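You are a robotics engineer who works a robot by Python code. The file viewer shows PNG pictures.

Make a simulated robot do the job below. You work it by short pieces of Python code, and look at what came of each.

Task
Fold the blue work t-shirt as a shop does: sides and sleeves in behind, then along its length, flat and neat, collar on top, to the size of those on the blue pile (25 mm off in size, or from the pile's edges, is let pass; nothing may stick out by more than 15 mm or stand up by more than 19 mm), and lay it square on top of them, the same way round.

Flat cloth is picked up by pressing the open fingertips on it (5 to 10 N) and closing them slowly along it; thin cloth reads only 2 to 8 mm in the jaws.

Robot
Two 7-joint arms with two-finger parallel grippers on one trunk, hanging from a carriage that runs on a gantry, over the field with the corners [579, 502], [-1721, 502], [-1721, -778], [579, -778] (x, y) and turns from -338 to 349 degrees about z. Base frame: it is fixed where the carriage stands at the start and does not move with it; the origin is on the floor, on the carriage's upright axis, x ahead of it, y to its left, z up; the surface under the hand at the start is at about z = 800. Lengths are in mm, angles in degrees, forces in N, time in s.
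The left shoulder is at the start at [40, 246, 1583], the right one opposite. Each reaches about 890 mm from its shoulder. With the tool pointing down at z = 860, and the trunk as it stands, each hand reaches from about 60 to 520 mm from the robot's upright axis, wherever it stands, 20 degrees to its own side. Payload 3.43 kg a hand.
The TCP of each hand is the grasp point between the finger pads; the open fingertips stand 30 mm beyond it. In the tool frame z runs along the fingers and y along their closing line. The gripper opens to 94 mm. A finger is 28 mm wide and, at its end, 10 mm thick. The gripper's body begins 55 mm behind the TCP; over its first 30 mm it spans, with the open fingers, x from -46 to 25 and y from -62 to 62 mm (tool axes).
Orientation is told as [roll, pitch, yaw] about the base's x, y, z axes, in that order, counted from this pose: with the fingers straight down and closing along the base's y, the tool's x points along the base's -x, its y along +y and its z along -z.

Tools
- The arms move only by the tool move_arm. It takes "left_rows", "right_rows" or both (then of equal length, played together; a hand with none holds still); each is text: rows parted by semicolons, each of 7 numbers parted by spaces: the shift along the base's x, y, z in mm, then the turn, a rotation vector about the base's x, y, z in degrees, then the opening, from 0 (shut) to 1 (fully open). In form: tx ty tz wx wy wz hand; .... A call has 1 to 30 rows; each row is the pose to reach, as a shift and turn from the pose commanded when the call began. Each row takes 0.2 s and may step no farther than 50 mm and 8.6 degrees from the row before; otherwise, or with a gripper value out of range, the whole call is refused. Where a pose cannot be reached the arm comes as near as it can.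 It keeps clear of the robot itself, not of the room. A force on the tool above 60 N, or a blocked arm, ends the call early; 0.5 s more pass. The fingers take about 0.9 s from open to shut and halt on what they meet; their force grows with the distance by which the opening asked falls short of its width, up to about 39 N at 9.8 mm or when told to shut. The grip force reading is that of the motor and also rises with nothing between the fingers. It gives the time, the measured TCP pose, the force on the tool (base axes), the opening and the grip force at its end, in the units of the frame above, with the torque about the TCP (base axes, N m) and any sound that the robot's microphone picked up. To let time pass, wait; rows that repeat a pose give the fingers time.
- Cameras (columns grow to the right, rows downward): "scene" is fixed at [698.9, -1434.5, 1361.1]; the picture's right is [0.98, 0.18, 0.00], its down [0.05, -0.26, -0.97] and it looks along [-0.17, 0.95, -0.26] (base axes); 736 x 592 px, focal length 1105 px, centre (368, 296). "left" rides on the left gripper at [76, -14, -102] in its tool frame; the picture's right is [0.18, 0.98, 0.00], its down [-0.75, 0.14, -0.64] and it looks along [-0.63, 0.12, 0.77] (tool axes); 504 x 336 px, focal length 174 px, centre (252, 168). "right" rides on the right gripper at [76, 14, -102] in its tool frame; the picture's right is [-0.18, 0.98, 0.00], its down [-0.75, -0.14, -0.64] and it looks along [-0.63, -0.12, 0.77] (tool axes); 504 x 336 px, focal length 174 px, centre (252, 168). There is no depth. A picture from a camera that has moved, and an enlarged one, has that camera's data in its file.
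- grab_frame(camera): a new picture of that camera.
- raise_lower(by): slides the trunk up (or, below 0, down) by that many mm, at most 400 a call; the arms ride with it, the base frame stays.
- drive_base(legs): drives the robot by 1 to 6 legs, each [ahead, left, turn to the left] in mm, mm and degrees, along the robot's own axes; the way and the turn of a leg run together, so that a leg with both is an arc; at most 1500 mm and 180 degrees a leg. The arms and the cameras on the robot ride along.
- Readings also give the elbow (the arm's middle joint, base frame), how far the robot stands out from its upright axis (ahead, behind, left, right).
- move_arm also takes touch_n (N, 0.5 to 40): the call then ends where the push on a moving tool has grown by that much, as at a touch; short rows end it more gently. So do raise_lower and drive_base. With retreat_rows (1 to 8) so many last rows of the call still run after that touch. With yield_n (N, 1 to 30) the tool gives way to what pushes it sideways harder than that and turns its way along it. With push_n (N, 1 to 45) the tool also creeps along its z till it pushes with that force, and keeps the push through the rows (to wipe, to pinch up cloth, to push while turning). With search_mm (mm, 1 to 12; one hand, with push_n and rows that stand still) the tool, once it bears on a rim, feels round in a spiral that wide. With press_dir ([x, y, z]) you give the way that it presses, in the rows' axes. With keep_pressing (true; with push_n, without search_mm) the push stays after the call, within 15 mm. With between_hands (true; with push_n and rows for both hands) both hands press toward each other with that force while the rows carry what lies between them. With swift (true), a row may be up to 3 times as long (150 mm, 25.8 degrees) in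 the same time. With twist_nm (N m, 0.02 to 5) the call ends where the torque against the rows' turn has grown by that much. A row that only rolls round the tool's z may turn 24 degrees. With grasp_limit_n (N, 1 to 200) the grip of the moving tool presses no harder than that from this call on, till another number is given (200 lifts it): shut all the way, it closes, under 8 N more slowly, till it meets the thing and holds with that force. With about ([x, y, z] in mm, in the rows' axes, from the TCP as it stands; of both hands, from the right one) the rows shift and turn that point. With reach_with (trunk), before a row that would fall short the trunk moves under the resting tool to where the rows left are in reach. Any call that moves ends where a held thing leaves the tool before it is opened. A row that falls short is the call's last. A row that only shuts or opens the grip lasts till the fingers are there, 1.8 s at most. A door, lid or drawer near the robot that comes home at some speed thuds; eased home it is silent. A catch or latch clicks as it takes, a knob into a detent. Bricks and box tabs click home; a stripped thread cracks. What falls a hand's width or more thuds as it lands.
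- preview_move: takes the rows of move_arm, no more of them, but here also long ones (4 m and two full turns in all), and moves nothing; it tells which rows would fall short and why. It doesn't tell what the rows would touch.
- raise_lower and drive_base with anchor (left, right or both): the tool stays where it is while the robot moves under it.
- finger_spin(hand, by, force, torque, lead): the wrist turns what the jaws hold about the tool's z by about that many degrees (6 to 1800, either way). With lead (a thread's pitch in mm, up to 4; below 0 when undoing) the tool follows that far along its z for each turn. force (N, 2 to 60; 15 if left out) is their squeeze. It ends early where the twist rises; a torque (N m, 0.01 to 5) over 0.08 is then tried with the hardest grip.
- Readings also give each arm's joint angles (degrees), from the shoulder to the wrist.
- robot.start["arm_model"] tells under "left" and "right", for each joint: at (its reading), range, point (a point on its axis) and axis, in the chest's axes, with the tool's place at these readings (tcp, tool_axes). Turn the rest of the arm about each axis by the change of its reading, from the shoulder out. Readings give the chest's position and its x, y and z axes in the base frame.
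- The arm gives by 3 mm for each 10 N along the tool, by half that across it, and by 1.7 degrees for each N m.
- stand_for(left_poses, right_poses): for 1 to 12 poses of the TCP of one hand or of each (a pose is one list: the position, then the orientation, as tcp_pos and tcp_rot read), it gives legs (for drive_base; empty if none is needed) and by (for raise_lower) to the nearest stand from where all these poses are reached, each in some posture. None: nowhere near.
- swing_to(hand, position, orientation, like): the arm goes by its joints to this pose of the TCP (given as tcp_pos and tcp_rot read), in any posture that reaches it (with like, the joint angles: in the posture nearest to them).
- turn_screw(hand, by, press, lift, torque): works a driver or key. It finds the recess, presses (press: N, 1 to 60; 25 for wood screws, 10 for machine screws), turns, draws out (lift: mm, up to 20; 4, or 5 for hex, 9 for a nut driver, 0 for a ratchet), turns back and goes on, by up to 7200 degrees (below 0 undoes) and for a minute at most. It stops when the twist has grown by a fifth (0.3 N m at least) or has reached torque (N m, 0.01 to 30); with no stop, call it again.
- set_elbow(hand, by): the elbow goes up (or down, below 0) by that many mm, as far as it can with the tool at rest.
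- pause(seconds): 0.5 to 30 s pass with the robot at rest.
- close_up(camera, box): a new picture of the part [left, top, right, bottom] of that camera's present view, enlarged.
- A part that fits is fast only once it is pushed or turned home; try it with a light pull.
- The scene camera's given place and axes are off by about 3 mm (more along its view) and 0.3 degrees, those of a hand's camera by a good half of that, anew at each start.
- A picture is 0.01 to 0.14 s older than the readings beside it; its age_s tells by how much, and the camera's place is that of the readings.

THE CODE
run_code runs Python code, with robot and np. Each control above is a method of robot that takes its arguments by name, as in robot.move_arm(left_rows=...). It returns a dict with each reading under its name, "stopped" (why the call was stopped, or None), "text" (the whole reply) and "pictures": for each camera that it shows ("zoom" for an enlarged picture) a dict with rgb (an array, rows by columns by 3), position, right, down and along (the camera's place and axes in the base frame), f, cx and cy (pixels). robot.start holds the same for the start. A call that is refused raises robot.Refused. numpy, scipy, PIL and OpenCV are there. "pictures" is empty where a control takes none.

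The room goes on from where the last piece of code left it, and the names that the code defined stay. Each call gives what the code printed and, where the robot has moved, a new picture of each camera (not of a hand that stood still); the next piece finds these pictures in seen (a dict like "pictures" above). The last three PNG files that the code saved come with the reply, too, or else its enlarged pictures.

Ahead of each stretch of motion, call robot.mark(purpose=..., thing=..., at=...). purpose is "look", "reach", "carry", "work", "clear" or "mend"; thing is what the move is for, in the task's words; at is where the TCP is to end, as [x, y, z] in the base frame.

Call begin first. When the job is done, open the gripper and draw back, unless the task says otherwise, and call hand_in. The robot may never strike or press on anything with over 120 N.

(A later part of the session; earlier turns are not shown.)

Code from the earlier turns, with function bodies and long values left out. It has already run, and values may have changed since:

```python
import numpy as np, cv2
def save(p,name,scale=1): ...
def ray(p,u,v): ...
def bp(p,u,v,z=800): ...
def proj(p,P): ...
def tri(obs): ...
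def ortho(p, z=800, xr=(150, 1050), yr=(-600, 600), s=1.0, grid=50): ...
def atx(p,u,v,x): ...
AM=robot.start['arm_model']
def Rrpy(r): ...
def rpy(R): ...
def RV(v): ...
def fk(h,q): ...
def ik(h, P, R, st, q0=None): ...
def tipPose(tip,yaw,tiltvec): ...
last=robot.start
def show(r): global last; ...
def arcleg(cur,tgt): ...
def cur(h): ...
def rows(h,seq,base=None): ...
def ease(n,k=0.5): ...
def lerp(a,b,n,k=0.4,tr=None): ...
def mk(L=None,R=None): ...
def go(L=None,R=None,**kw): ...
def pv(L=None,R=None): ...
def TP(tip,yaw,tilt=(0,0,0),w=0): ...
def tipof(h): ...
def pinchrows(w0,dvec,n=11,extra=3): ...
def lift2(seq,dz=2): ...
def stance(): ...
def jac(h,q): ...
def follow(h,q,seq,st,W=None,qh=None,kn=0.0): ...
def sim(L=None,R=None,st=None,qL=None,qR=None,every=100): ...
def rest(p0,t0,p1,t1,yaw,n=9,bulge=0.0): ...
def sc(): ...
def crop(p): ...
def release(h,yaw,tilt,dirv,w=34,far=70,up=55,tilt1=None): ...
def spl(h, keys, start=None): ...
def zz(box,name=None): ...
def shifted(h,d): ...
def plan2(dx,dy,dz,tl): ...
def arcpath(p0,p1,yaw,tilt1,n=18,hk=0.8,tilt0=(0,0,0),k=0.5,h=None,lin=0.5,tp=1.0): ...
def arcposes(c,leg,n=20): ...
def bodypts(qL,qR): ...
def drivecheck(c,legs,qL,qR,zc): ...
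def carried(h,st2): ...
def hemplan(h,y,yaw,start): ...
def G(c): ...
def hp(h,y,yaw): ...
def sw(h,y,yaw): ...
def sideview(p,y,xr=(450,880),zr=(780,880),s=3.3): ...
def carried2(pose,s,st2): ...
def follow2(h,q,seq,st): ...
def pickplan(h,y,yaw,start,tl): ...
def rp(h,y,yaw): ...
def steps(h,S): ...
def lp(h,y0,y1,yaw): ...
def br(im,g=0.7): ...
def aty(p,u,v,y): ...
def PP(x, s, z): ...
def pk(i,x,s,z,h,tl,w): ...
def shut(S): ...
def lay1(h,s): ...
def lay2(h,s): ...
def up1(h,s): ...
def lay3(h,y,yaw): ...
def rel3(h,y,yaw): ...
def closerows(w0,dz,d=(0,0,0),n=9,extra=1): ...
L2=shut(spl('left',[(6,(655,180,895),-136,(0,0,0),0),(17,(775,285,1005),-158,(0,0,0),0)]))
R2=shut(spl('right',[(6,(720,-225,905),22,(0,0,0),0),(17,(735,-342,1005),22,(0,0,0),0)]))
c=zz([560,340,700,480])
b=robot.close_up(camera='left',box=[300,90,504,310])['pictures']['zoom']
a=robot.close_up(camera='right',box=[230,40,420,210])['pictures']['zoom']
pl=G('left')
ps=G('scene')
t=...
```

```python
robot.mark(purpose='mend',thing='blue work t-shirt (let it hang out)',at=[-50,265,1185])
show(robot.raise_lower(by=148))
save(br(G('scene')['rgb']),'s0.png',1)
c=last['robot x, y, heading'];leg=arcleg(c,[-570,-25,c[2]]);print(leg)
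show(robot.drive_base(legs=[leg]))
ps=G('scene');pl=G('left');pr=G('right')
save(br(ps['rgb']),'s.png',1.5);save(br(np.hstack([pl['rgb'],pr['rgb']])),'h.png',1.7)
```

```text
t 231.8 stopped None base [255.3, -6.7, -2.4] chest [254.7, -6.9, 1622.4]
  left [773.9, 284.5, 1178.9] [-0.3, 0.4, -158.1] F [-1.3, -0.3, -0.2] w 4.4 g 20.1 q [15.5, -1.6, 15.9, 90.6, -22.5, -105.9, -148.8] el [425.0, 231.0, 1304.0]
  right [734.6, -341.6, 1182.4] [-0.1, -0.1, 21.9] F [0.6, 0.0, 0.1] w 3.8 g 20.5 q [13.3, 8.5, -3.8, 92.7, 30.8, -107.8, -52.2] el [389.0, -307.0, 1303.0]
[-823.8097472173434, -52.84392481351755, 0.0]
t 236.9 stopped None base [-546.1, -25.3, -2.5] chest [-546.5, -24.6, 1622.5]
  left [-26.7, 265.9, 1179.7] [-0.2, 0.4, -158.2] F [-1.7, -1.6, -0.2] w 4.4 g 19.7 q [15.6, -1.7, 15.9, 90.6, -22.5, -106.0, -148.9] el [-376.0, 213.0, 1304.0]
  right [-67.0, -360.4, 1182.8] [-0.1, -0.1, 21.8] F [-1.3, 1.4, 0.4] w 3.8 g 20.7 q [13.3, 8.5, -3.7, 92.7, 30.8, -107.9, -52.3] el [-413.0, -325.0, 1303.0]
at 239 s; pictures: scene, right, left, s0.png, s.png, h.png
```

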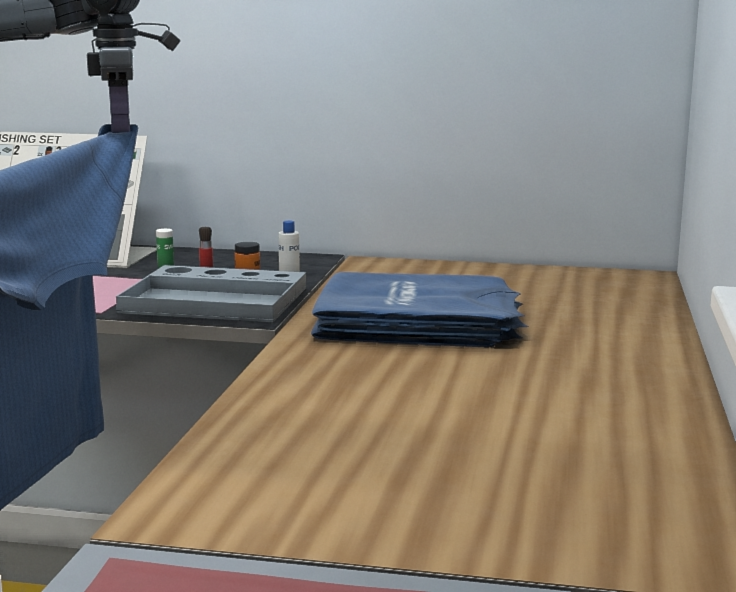

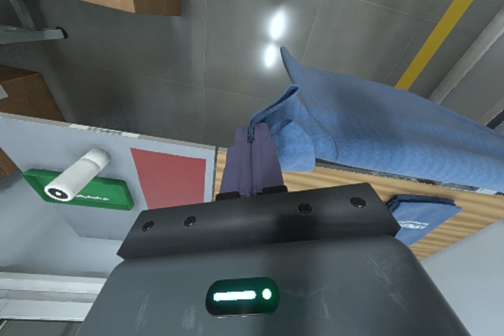

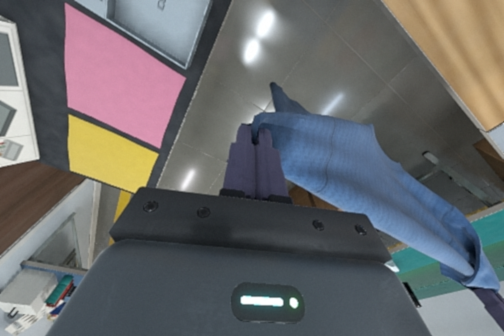

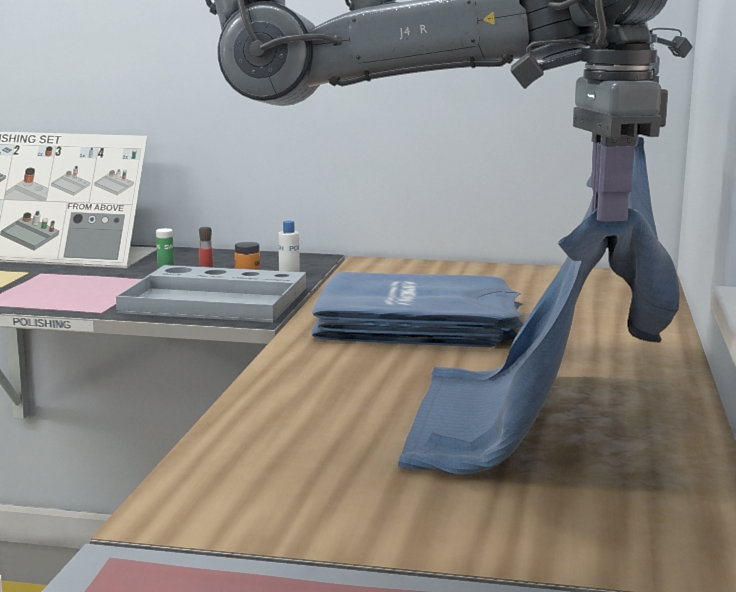

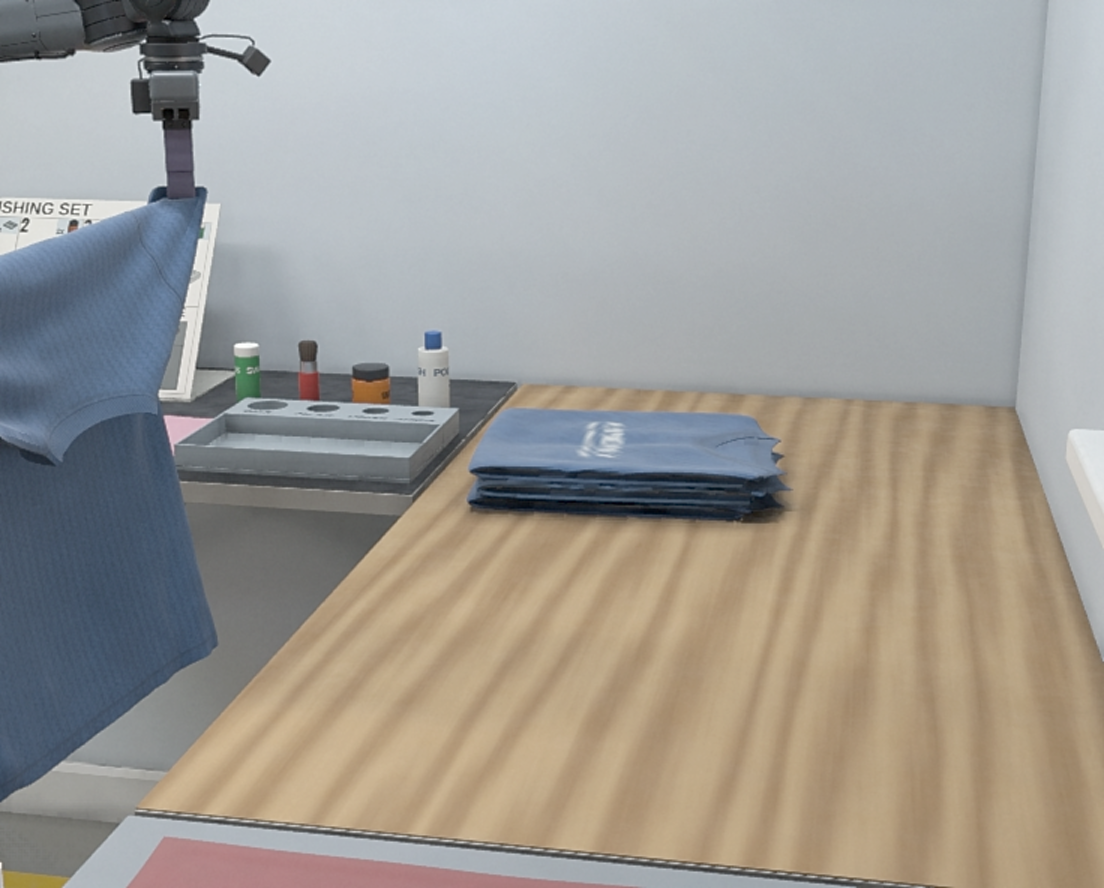

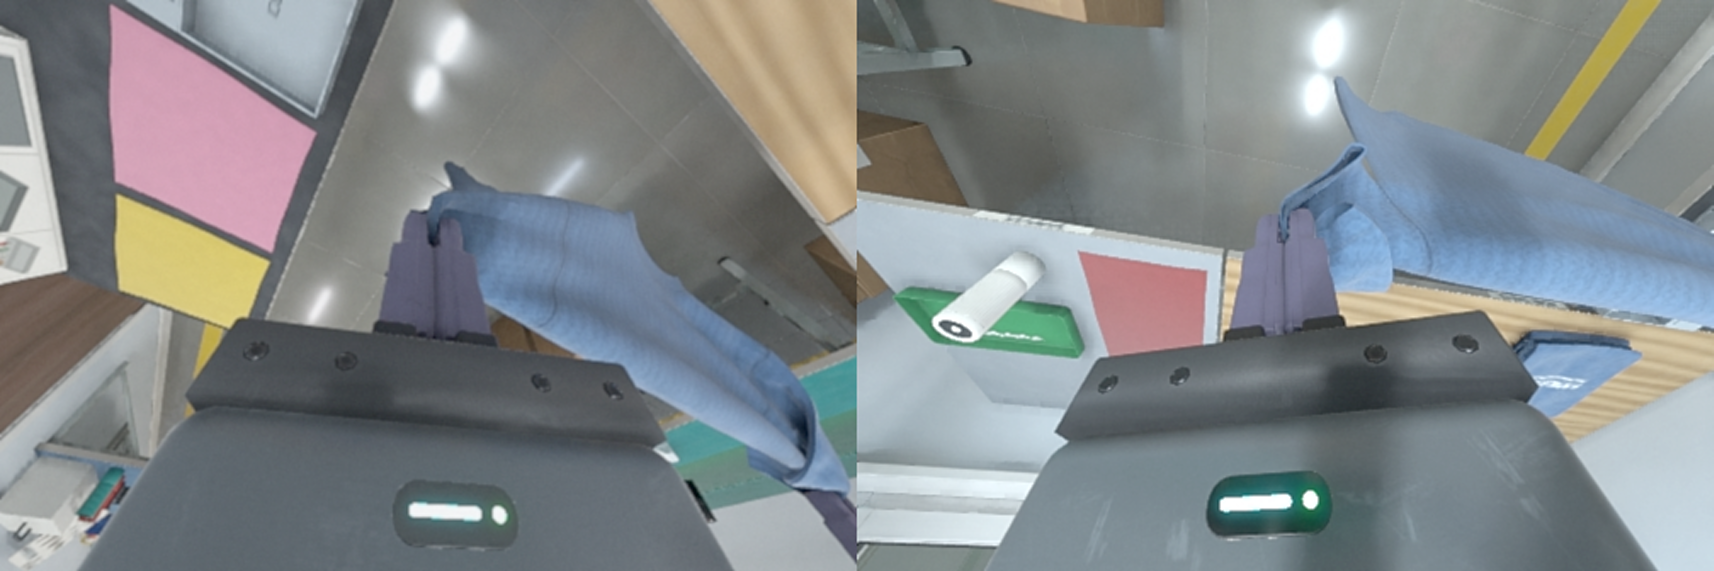

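```python
c=zz([0,200,160,330]);b=robot.close_up(camera='left',box=[330,100,480,240])['pictures']['zoom']
save(br(c['rgb']),'c.png',1.3);save(br(b['rgb']),'b.png',1.6)
print(tri([(ps,105,276),(pl,373,125)]),tri([(ps,41,307),(pl,399,162)]))
print(aty(ps,144,431,205))
```

```text
(array([ 37.25362739,  33.83222756, 971.55318692]), [array([-1.5, -0.3]), array([ 0.5, -1.1])]) (array([  10.92739895, -110.57984338,  962.1374454 ]), [array([0.5, 0.3]), array([-0.1,  0.3])])
[ 15. 205. 659.]
at 240 s; pictures: c.png, b.png
```

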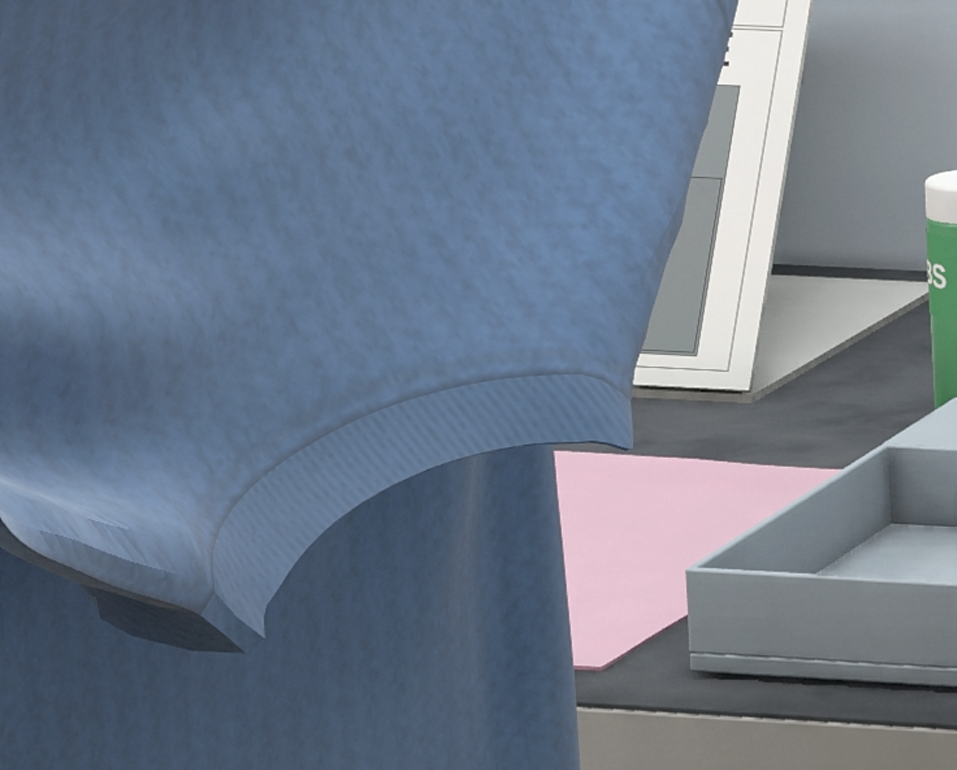

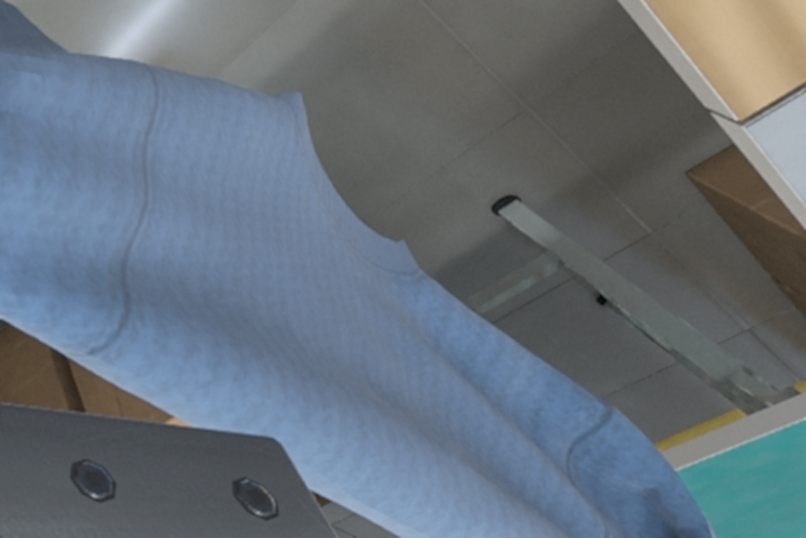

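```python
robot.mark(purpose='mend',thing='blue work t-shirt (drape it on the table)',at=[530,262,1050])
show(robot.raise_lower(by=-128))
c=last['robot x, y, heading'];leg=arcleg(c,[22,-29,c[2]]);print(leg)
show(robot.drive_base(legs=[leg]))
save(br(zz([100,200,600,592])['rgb']),'c.png',1.8)
```

```text
t 242.3 stopped None base [-546.4, -25.3, -2.5] chest [-546.9, -24.5, 1494.5]
  left [-26.9, 265.7, 1051.7] [-0.2, 0.4, -158.2] F [-1.2, -1.7, 0.2] w 4.4 g 19.8 q [15.6, -1.6, 15.8, 90.6, -22.3, -106.0, -148.9] el [-376.0, 213.0, 1176.0]
  right [-67.4, -359.8, 1055.6] [-0.1, -0.1, 21.8] F [0.3, 0.3, -0.3] w 3.8 g 20.1 q [13.3, 8.5, -3.8, 92.8, 30.7, -108.0, -52.1] el [-413.0, -325.0, 1175.0]
[568.0204008803797, 21.096781358604108, 0.0]
t 246.2 stopped None base [23.8, -33.4, -3.0] chest [22.3, -30.8, 1494.5]
  left [543.6, 257.1, 1051.4] [-0.2, 0.4, -158.5] F [-1.4, -1.6, 0.1] w 4.4 g 20.0 q [15.5, -1.6, 15.8, 90.5, -22.4, -105.9, -148.9] el [194.0, 206.0, 1176.0]
  right [500.2, -368.6, 1054.7] [-0.1, -0.1, 21.5] F [2.1, 1.4, -1.1] w 3.8 g 21.0 q [13.3, 8.4, -3.7, 92.7, 30.7, -107.8, -52.2] el [155.0, -332.0, 1175.0]
at 247 s; pictures: scene, right, left, c.png
```

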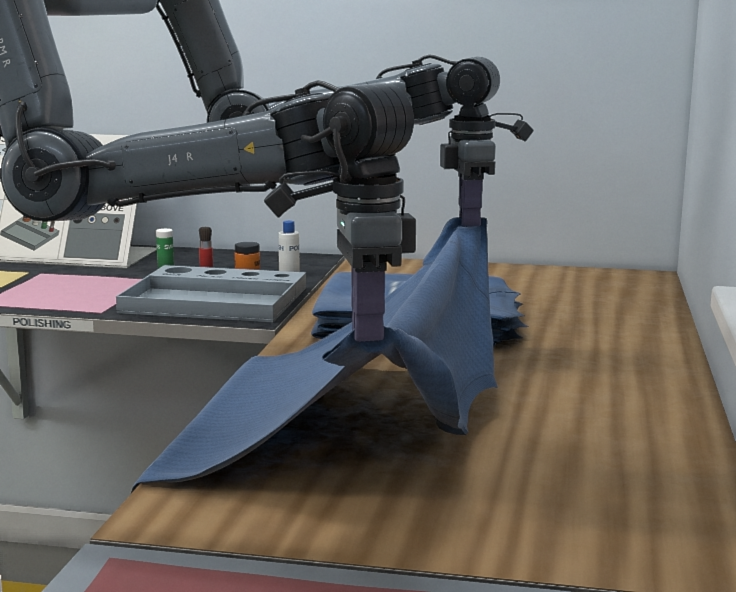

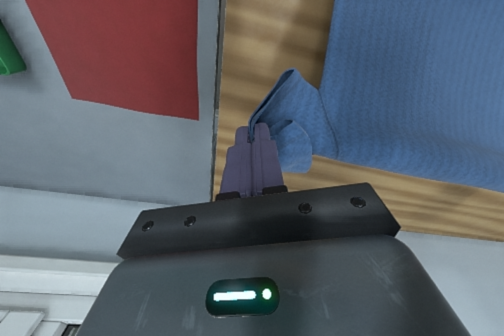

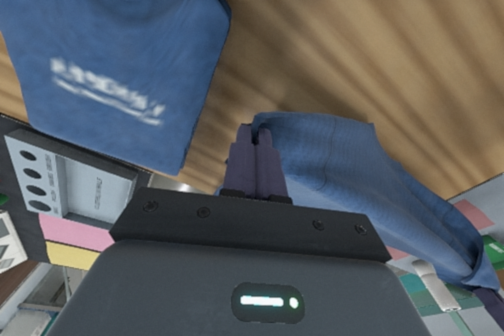

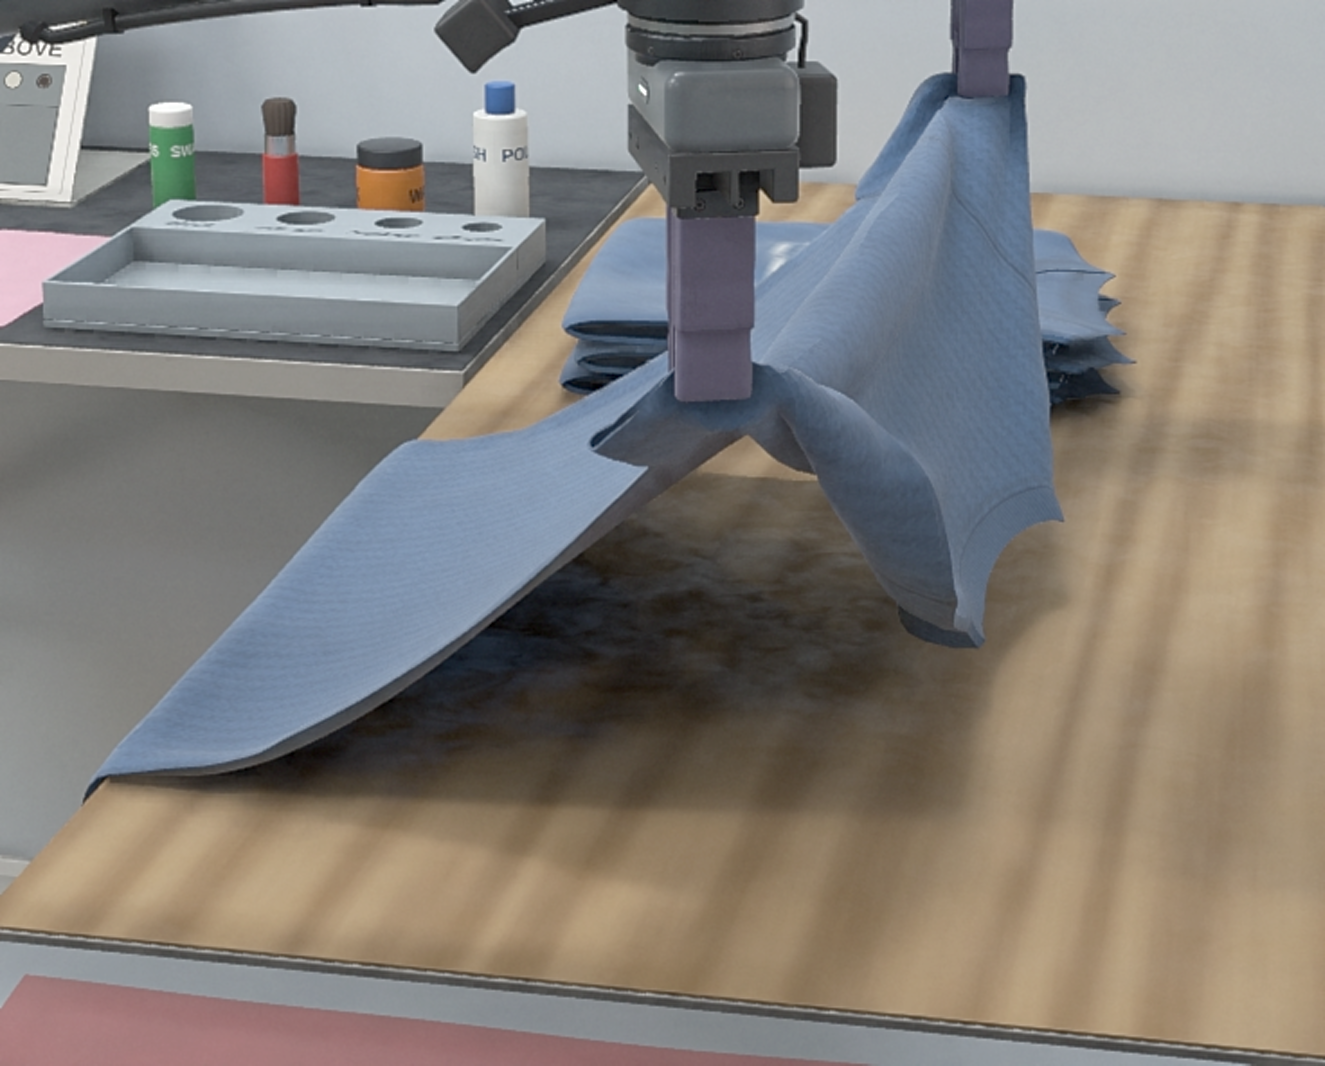

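```python
L4=shut(spl('left',[(5,(505,259,975),-158,(0,0,0),0),(11,(450,263,885),-158,(0,0,0),0),(16,(422,266,815),-158,(0,0,0),0)]))
R4=shut(spl('right',[(5,(458,-370,978),22,(0,0,0),0),(11,(398,-372,885),22,(0,0,0),0),(16,(368,-373,812),22,(0,0,0),0)]))
print(steps('left',L4),steps('right',R4));t=pv(L4,R4);sim(L4,R4)
if 'every row' in t:
    robot.mark(purpose='mend',thing='blue work t-shirt (lay it flat)',at=[422,266,845])
    go(L4,R4)
    save(br(zz([100,250,560,592])['rgb']),'c.png',1.9)
```

```text
(np.float64(18.9), np.float64(0.1)) (np.float64(19.8), np.float64(0.1))
every row is in reach
left end q [  -4.    5.    9.   79.  -20.  -75. -145.] margin [ 62.  21. 131.  52.  61.  10.  23.] max x elbow/J5/J6 [187. 461. 536.] elbow end [  85.  244. 1156.] min elbow z 1155.0
right end q [ -4.  -8.  17.  81.  24. -74. -65.] margin [ 62.  15. 130.  49.  52.   8. 107.] max x elbow/J5/J6 [146. 428. 492.] elbow end [  60. -241. 1157.] min elbow z 1155.0
t 251.6 stopped None base [24.2, -33.4, -3.0] chest [22.7, -30.8, 1494.6]
  left [422.2, 265.4, 845.2] [-0.3, -0.1, -157.9] F [0.5, -0.1, 1.7] w 4.4 g 20.5 q [-3.8, 4.6, 9.1, 78.6, -19.3, -75.0, -145.2] el [85.0, 245.0, 1156.0]
  right [368.4, -372.1, 841.9] [0.0, -0.2, 22.1] F [1.1, 0.9, 0.8] w 3.8 g 20.6 q [-4.1, -7.6, 16.4, 81.1, 21.9, -73.8, -63.1] el [58.0, -243.0, 1156.0]
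at 252 s; pictures: scene, right, left, c.png
```

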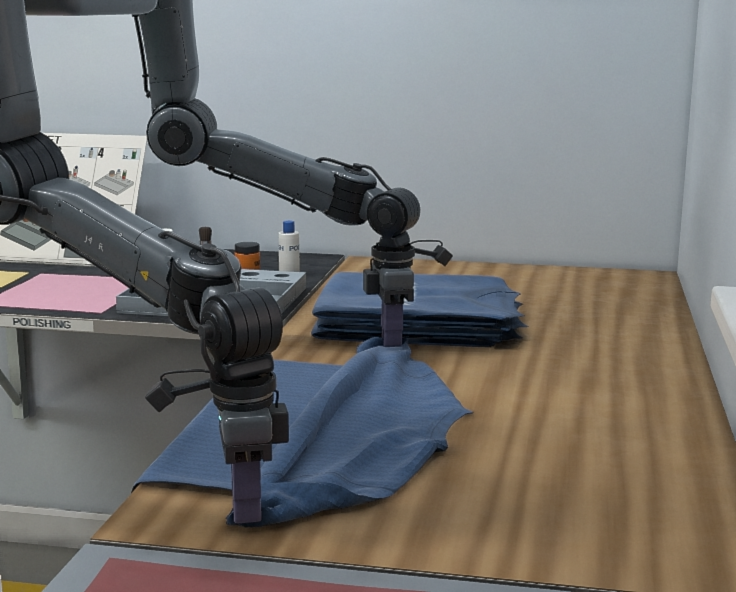

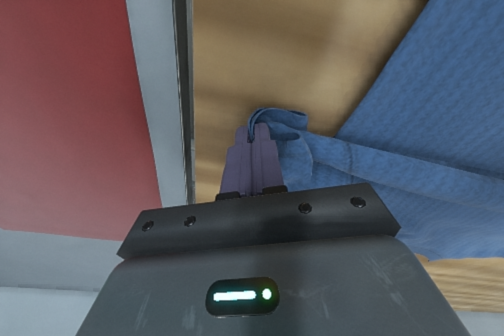

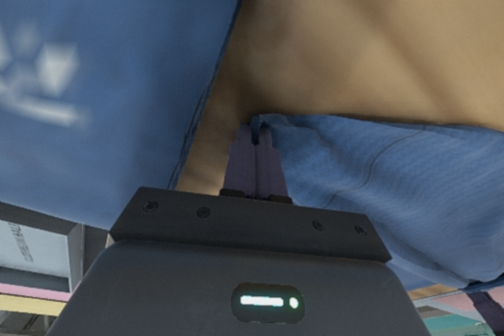

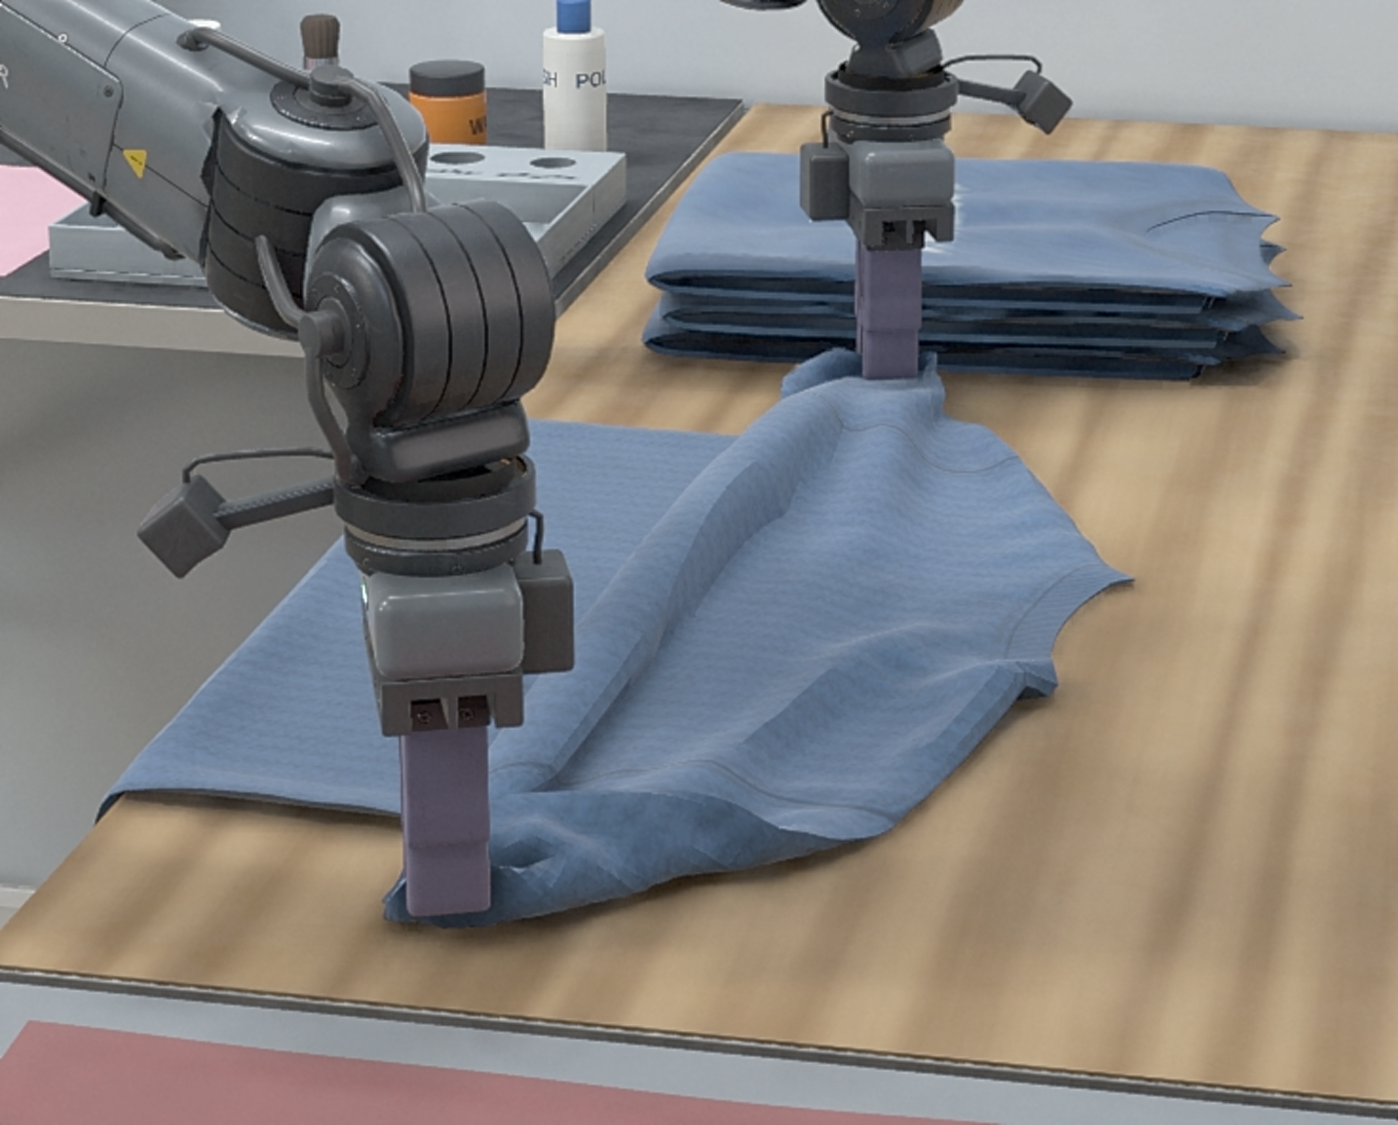

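```python
ps=G('scene')
for nm,(u,v) in dict(Ltip=(472,412),Rtip=(447,448),Lsh=(434,372),Rsh=(390,497),Redge=(139,483),Lside=(275,361)).items(): print(nm,bp(ps,u,v,803).round())
print(robot.stand_for(left_poses=[[560,115,832,0,0,-80]],right_poses=[[545,-215,832,0,0,78]]))
save(br(ortho(zz([100,300,560,592]),804,(180,700),(-430,330),1.6)),'o.png')
```

```text
Ltip [580.  19. 803.]
Rtip [ 560. -115.  803.]
Lsh [507. 180. 803.]
Rsh [ 511. -272.  803.]
Redge [ 210. -288.  803.]
Lside [250. 188. 803.]
{'stopped': None, 'text': 'legs: []\nby: -300.0', 'legs': [], 'by': -300.0, 'pictures': {}}
at 252 s; pictures: scene, o.png
```

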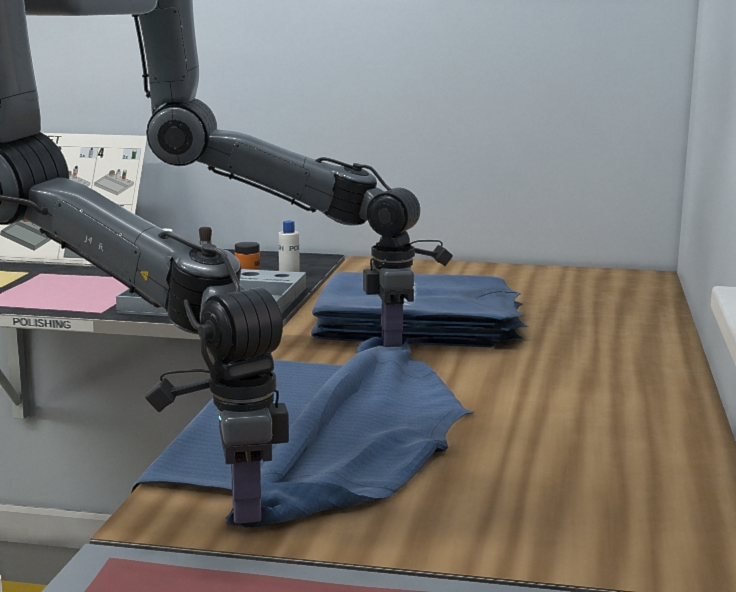

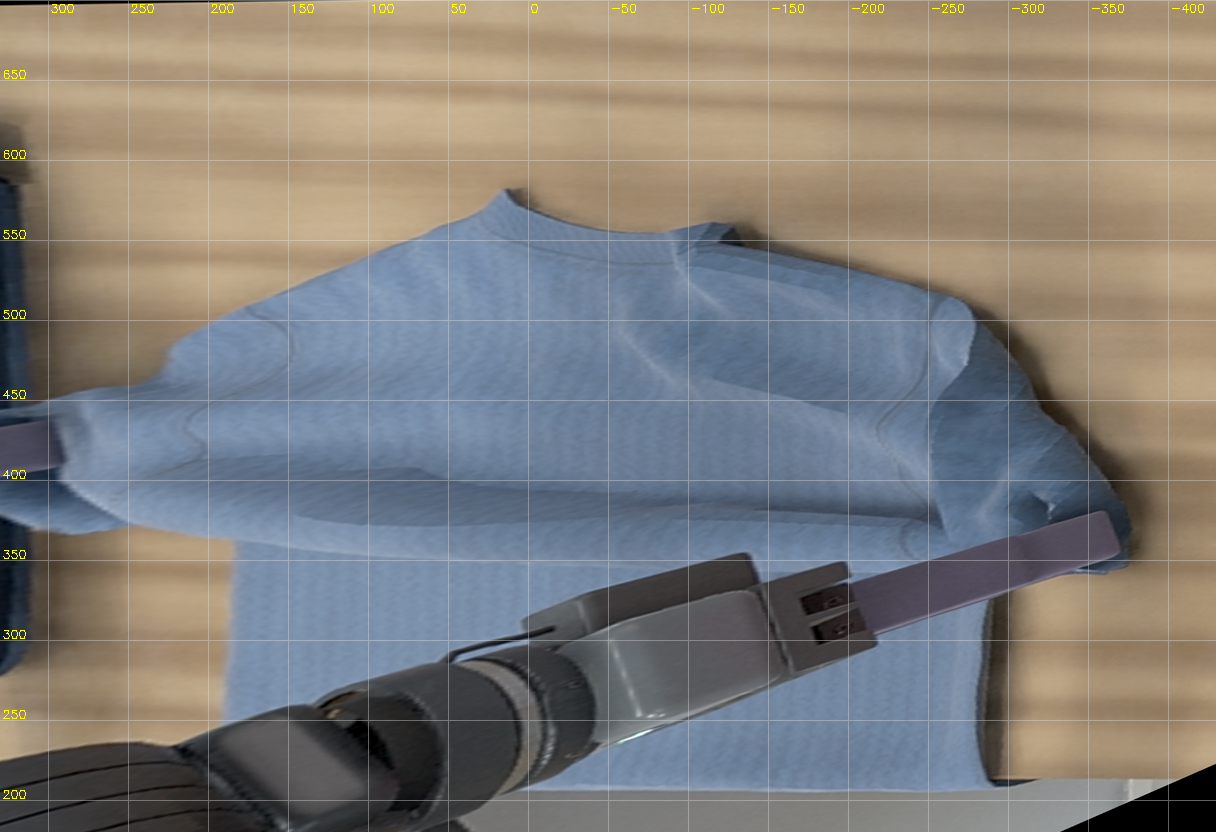

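```python
L5=spl('left',[(3,(422,264,817),-158,(0,0,0),28),(4,(422,263,822),-158,(0,0,0),32),(8,(440,235,885),-135,(0,0,0),34),(15,(514,110,850),-78,(0,0,0),34),(17,(515,110,830),-76,(0,0,0),34)])
R5=spl('right',[(3,(368,-372,814),22,(0,0,0),28),(4,(368,-372,820),22,(0,0,0),32),(8,(395,-340,885),38,(0,0,0),34),(15,(512,-203,855),76,(0,0,0),36),(17,(514,-202,838),78,(0,0,0),36)])
print(steps('left',L5),steps('right',R5))
ex=lambda S,z:S+[(S[-1][0]-[0,0,z],S[-1][1],S[-1][2])]
t=pv(ex(L5,31),ex(R5,39));sim(ex(L5,31),ex(R5,39))
```

```text
(np.float64(28.6), np.float64(8.1)) (np.float64(34.8), np.float64(5.4))
every row is in reach
left end q [ 17.  -9.  -3.  50.  20. -67. -86.] margin [ 61.  14. 137.  48.  60.  28.  27.] max x elbow/J5/J6 [199. 444. 515.] elbow end [ 199.  152. 1184.] min elbow z 1154.0
right end q [ 20.  -6.  -9.  46.   6. -67. -76.] margin [ 59.  15. 131.  44.  61.  28.  96.] max x elbow/J5/J6 [198. 442. 514.] elbow end [ 198. -245. 1190.] min elbow z 1154.0
at 252 s; pictures: scene
```

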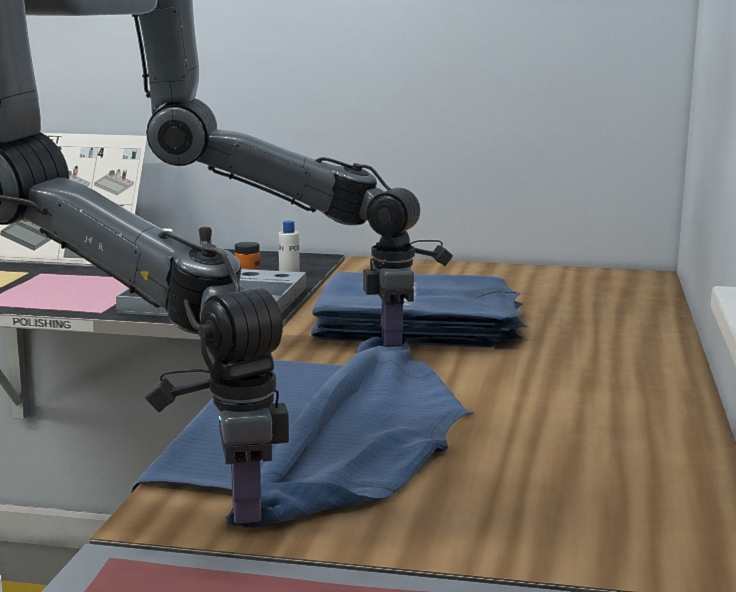

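```python
def setw(S,ws): return [(P,R_,(ws[i] if i<len(ws) else w)) for i,(P,R_,w) in enumerate(S)]
L5=spl('left',[(3,(422,264,816),-158,(0,0,0),30),(5,(422,263,824),-158,(0,0,0),32),(9,(440,235,885),-135,(0,0,0),34),(16,(514,110,850),-79,(0,0,0),34),(18,(515,110,830),-76,(0,0,0),34)])
R5=spl('right',[(3,(368,-372,813),22,(0,0,0),30),(5,(368,-372,822),22,(0,0,0),32),(9,(395,-340,885),38,(0,0,0),34),(16,(512,-203,855),76,(0,0,0),36),(18,(514,-202,838),78,(0,0,0),36)])
L5=setw(L5,[30,30,30]);R5=setw(R5,[30,30,30])
robot.mark(purpose='mend',thing='blue work t-shirt (shoulders)',at=[515,110,860])
go(L5,R5)
pl=G('left');pr=G('right')
a=ortho(pl,805,(380,640),(-60,280),2.4);b=ortho(pr,805,(380,640),(-400,-60),2.4)
save(br(np.hstack([a,b])),'o.png');save(br(zz([180,300,560,560])['rgb']),'c.png',1.8)
```

```text
t 255.8 stopped None base [24.2, -33.4, -3.0] chest [22.8, -30.8, 1494.7]
  left [515.7, 110.4, 859.3] [0.1, 0.0, -76.2] F [-0.6, -0.2, 1.1] w 34.6 g 0.1 q [14.2, -8.2, -5.9, 59.4, 22.8, -73.0, -87.4] el [184.0, 156.0, 1178.0]
  right [514.4, -202.8, 868.3] [-0.1, 0.2, 77.9] F [-0.2, 0.3, 0.6] w 35.8 g 0.1 q [16.4, -5.5, -10.7, 58.1, 9.3, -75.1, -78.0] el [177.0, -247.0, 1180.0]
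at 256 s; pictures: scene, right, left, o.png, c.png
```

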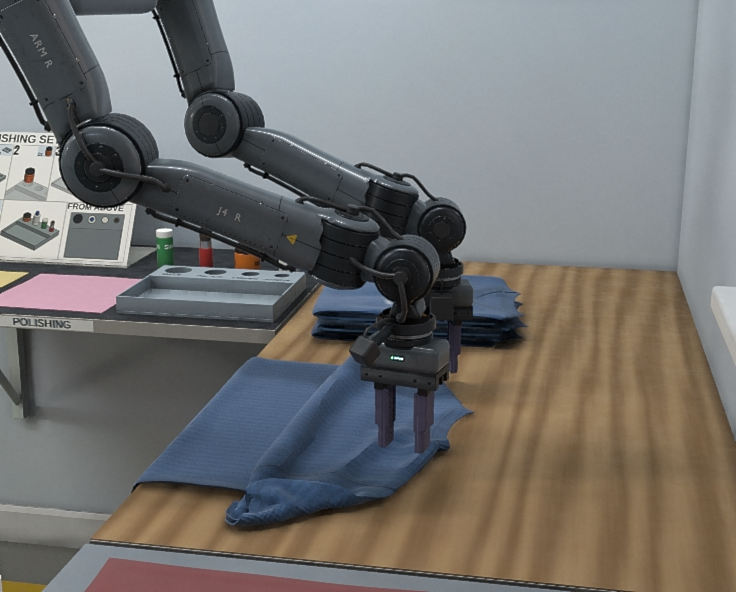

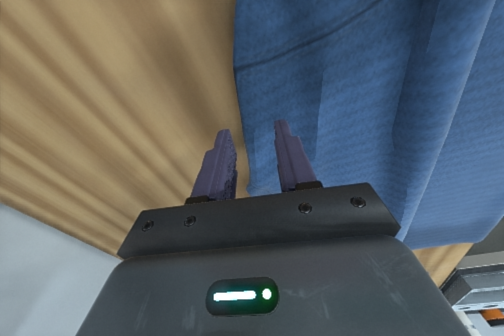

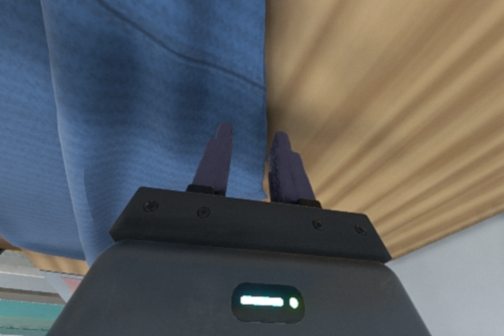

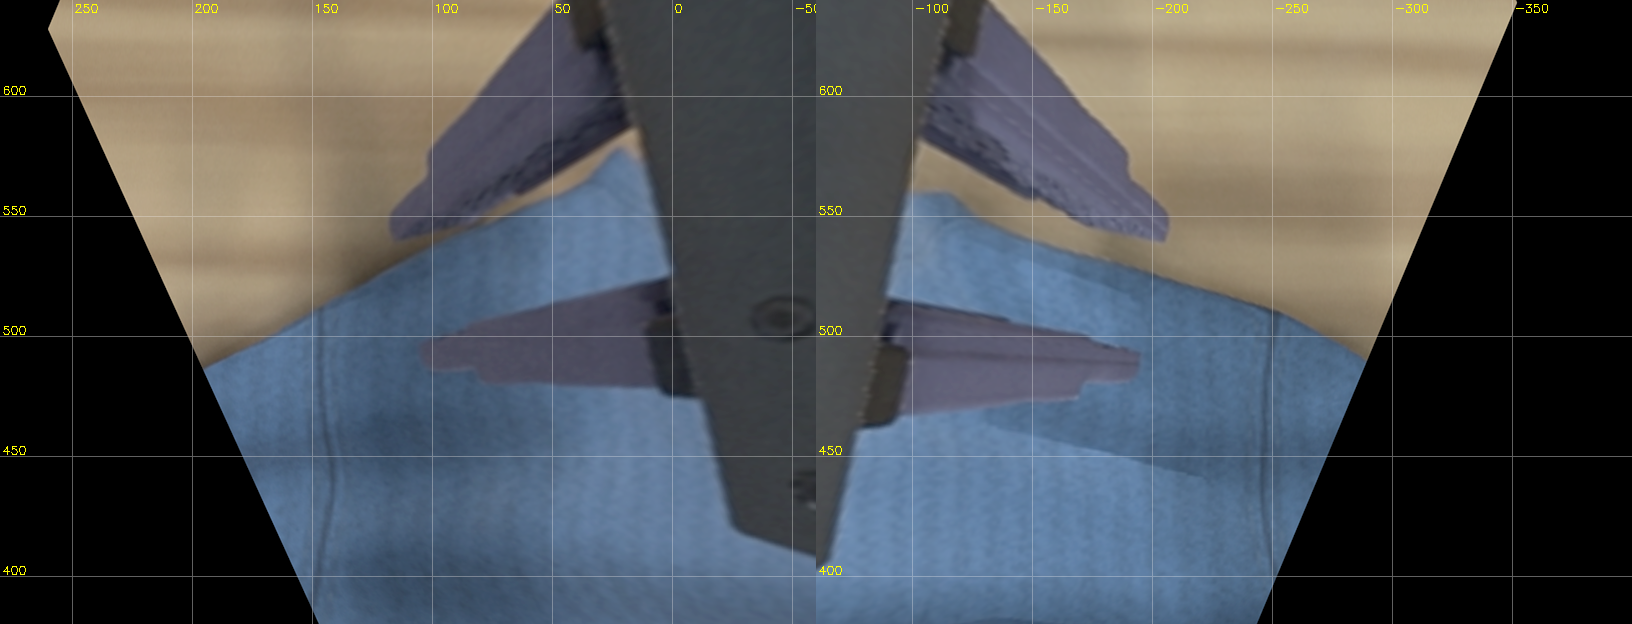

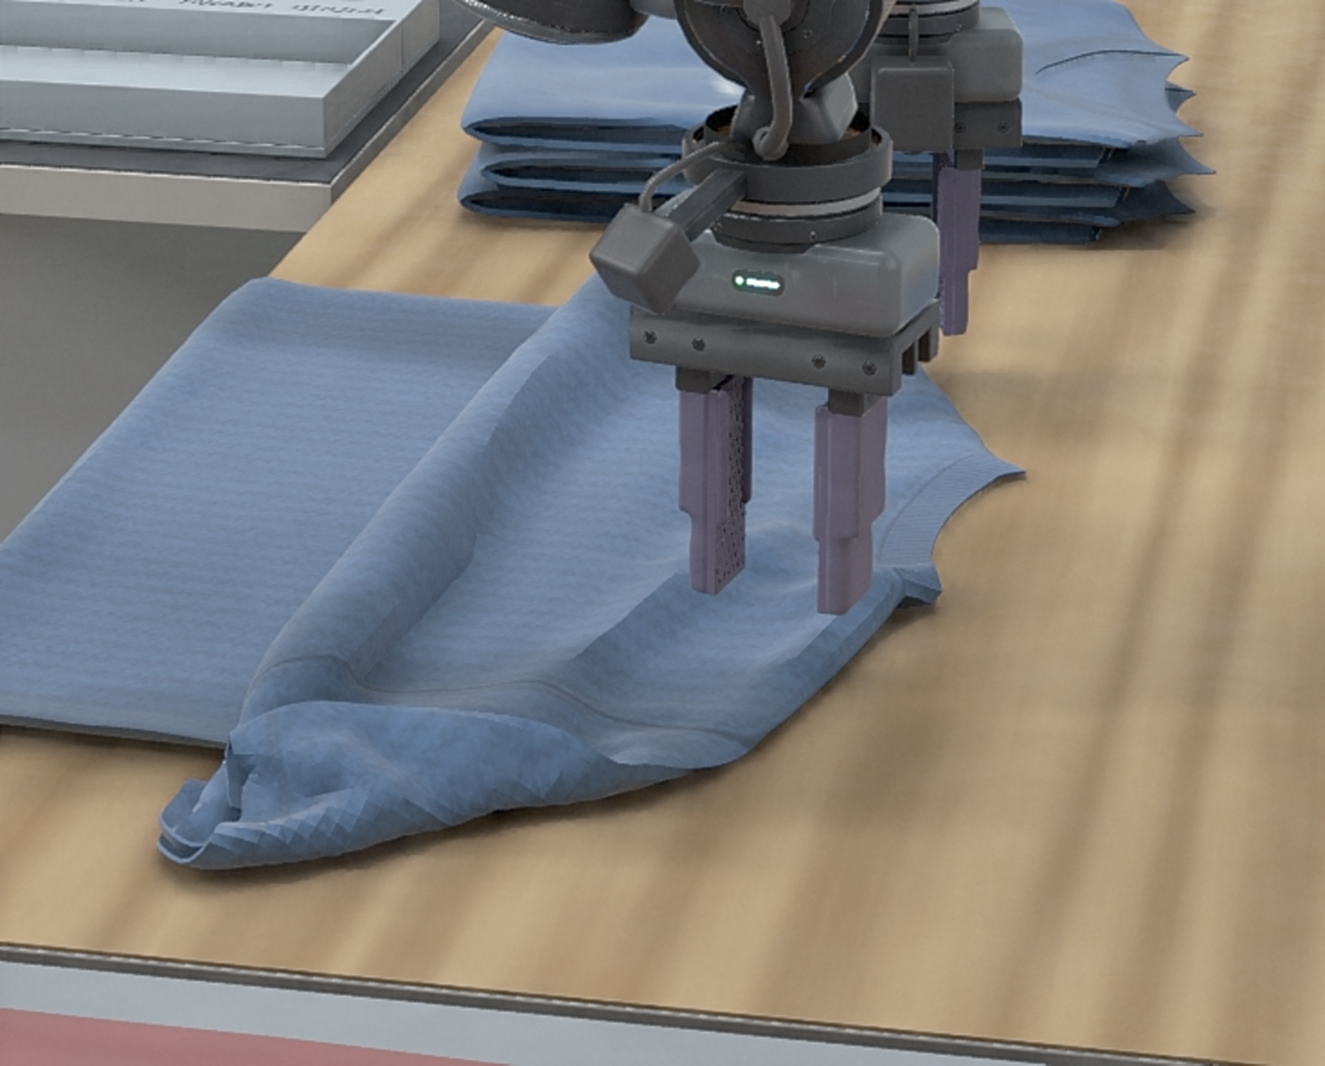

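```python
def pinch2(w0,dz,d,off=(0,0,0),nd=3,n=8,extra=2):
    out=[]
    for i in range(1,nd+n+1):
        w=w0*(1-max(0,i-nd)/n);s=(w0-max(w,6))/2;f=[0.45,0.85,1][min(i,3)-1] if nd==3 else min(1,i/nd)
        v=np.array(d,float)*s+(np.array(off,float)+[0,0,dz])*f
        out.append('%.2f %.2f %.2f 0 0 0 %.4f'%(v[0],v[1],v[2],w/94))
    return '; '.join(out+[out[-1]]*extra)
robot.mark(purpose='mend',thing='blue work t-shirt (shoulders)',at=[498,106,832])
r=show(robot.move_arm(left_rows=pinch2(34.6,-29.5,(-0.97,-0.24,0),(-4,0,0)),right_rows=pinch2(35.8,-38,(-0.98,0.21,0),(-5,0,0)),grasp_limit_n=20))
a=robot.close_up(camera='right',box=[170,90,350,210])['pictures']['zoom']
b=robot.close_up(camera='left',box=[150,90,330,210])['pictures']['zoom']
save(br(np.hstack([b['rgb'],a['rgb']])),'a.png',1.5)
```

```text
t 259.3 stopped None base [24.2, -33.4, -3.0] chest [23.3, -30.8, 1494.7]
  left [499.3, 107.1, 832.6] [0.6, -0.2, -76.1] F [3.0, 0.1, 5.9] w 3.2 g 20.6 q [12.6, -8.9, -4.8, 56.7, 21.0, -68.2, -86.3] el [175.0, 153.0, 1175.0]
  right [496.4, -199.1, 832.3] [-0.2, -0.1, 77.8] F [0.7, 1.7, 4.5] w 4.8 g 21.1 q [15.5, -5.9, -10.1, 53.1, 8.0, -68.9, -76.9] el [172.0, -244.0, 1179.0]
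at 260 s; pictures: scene, right, left, a.png
```

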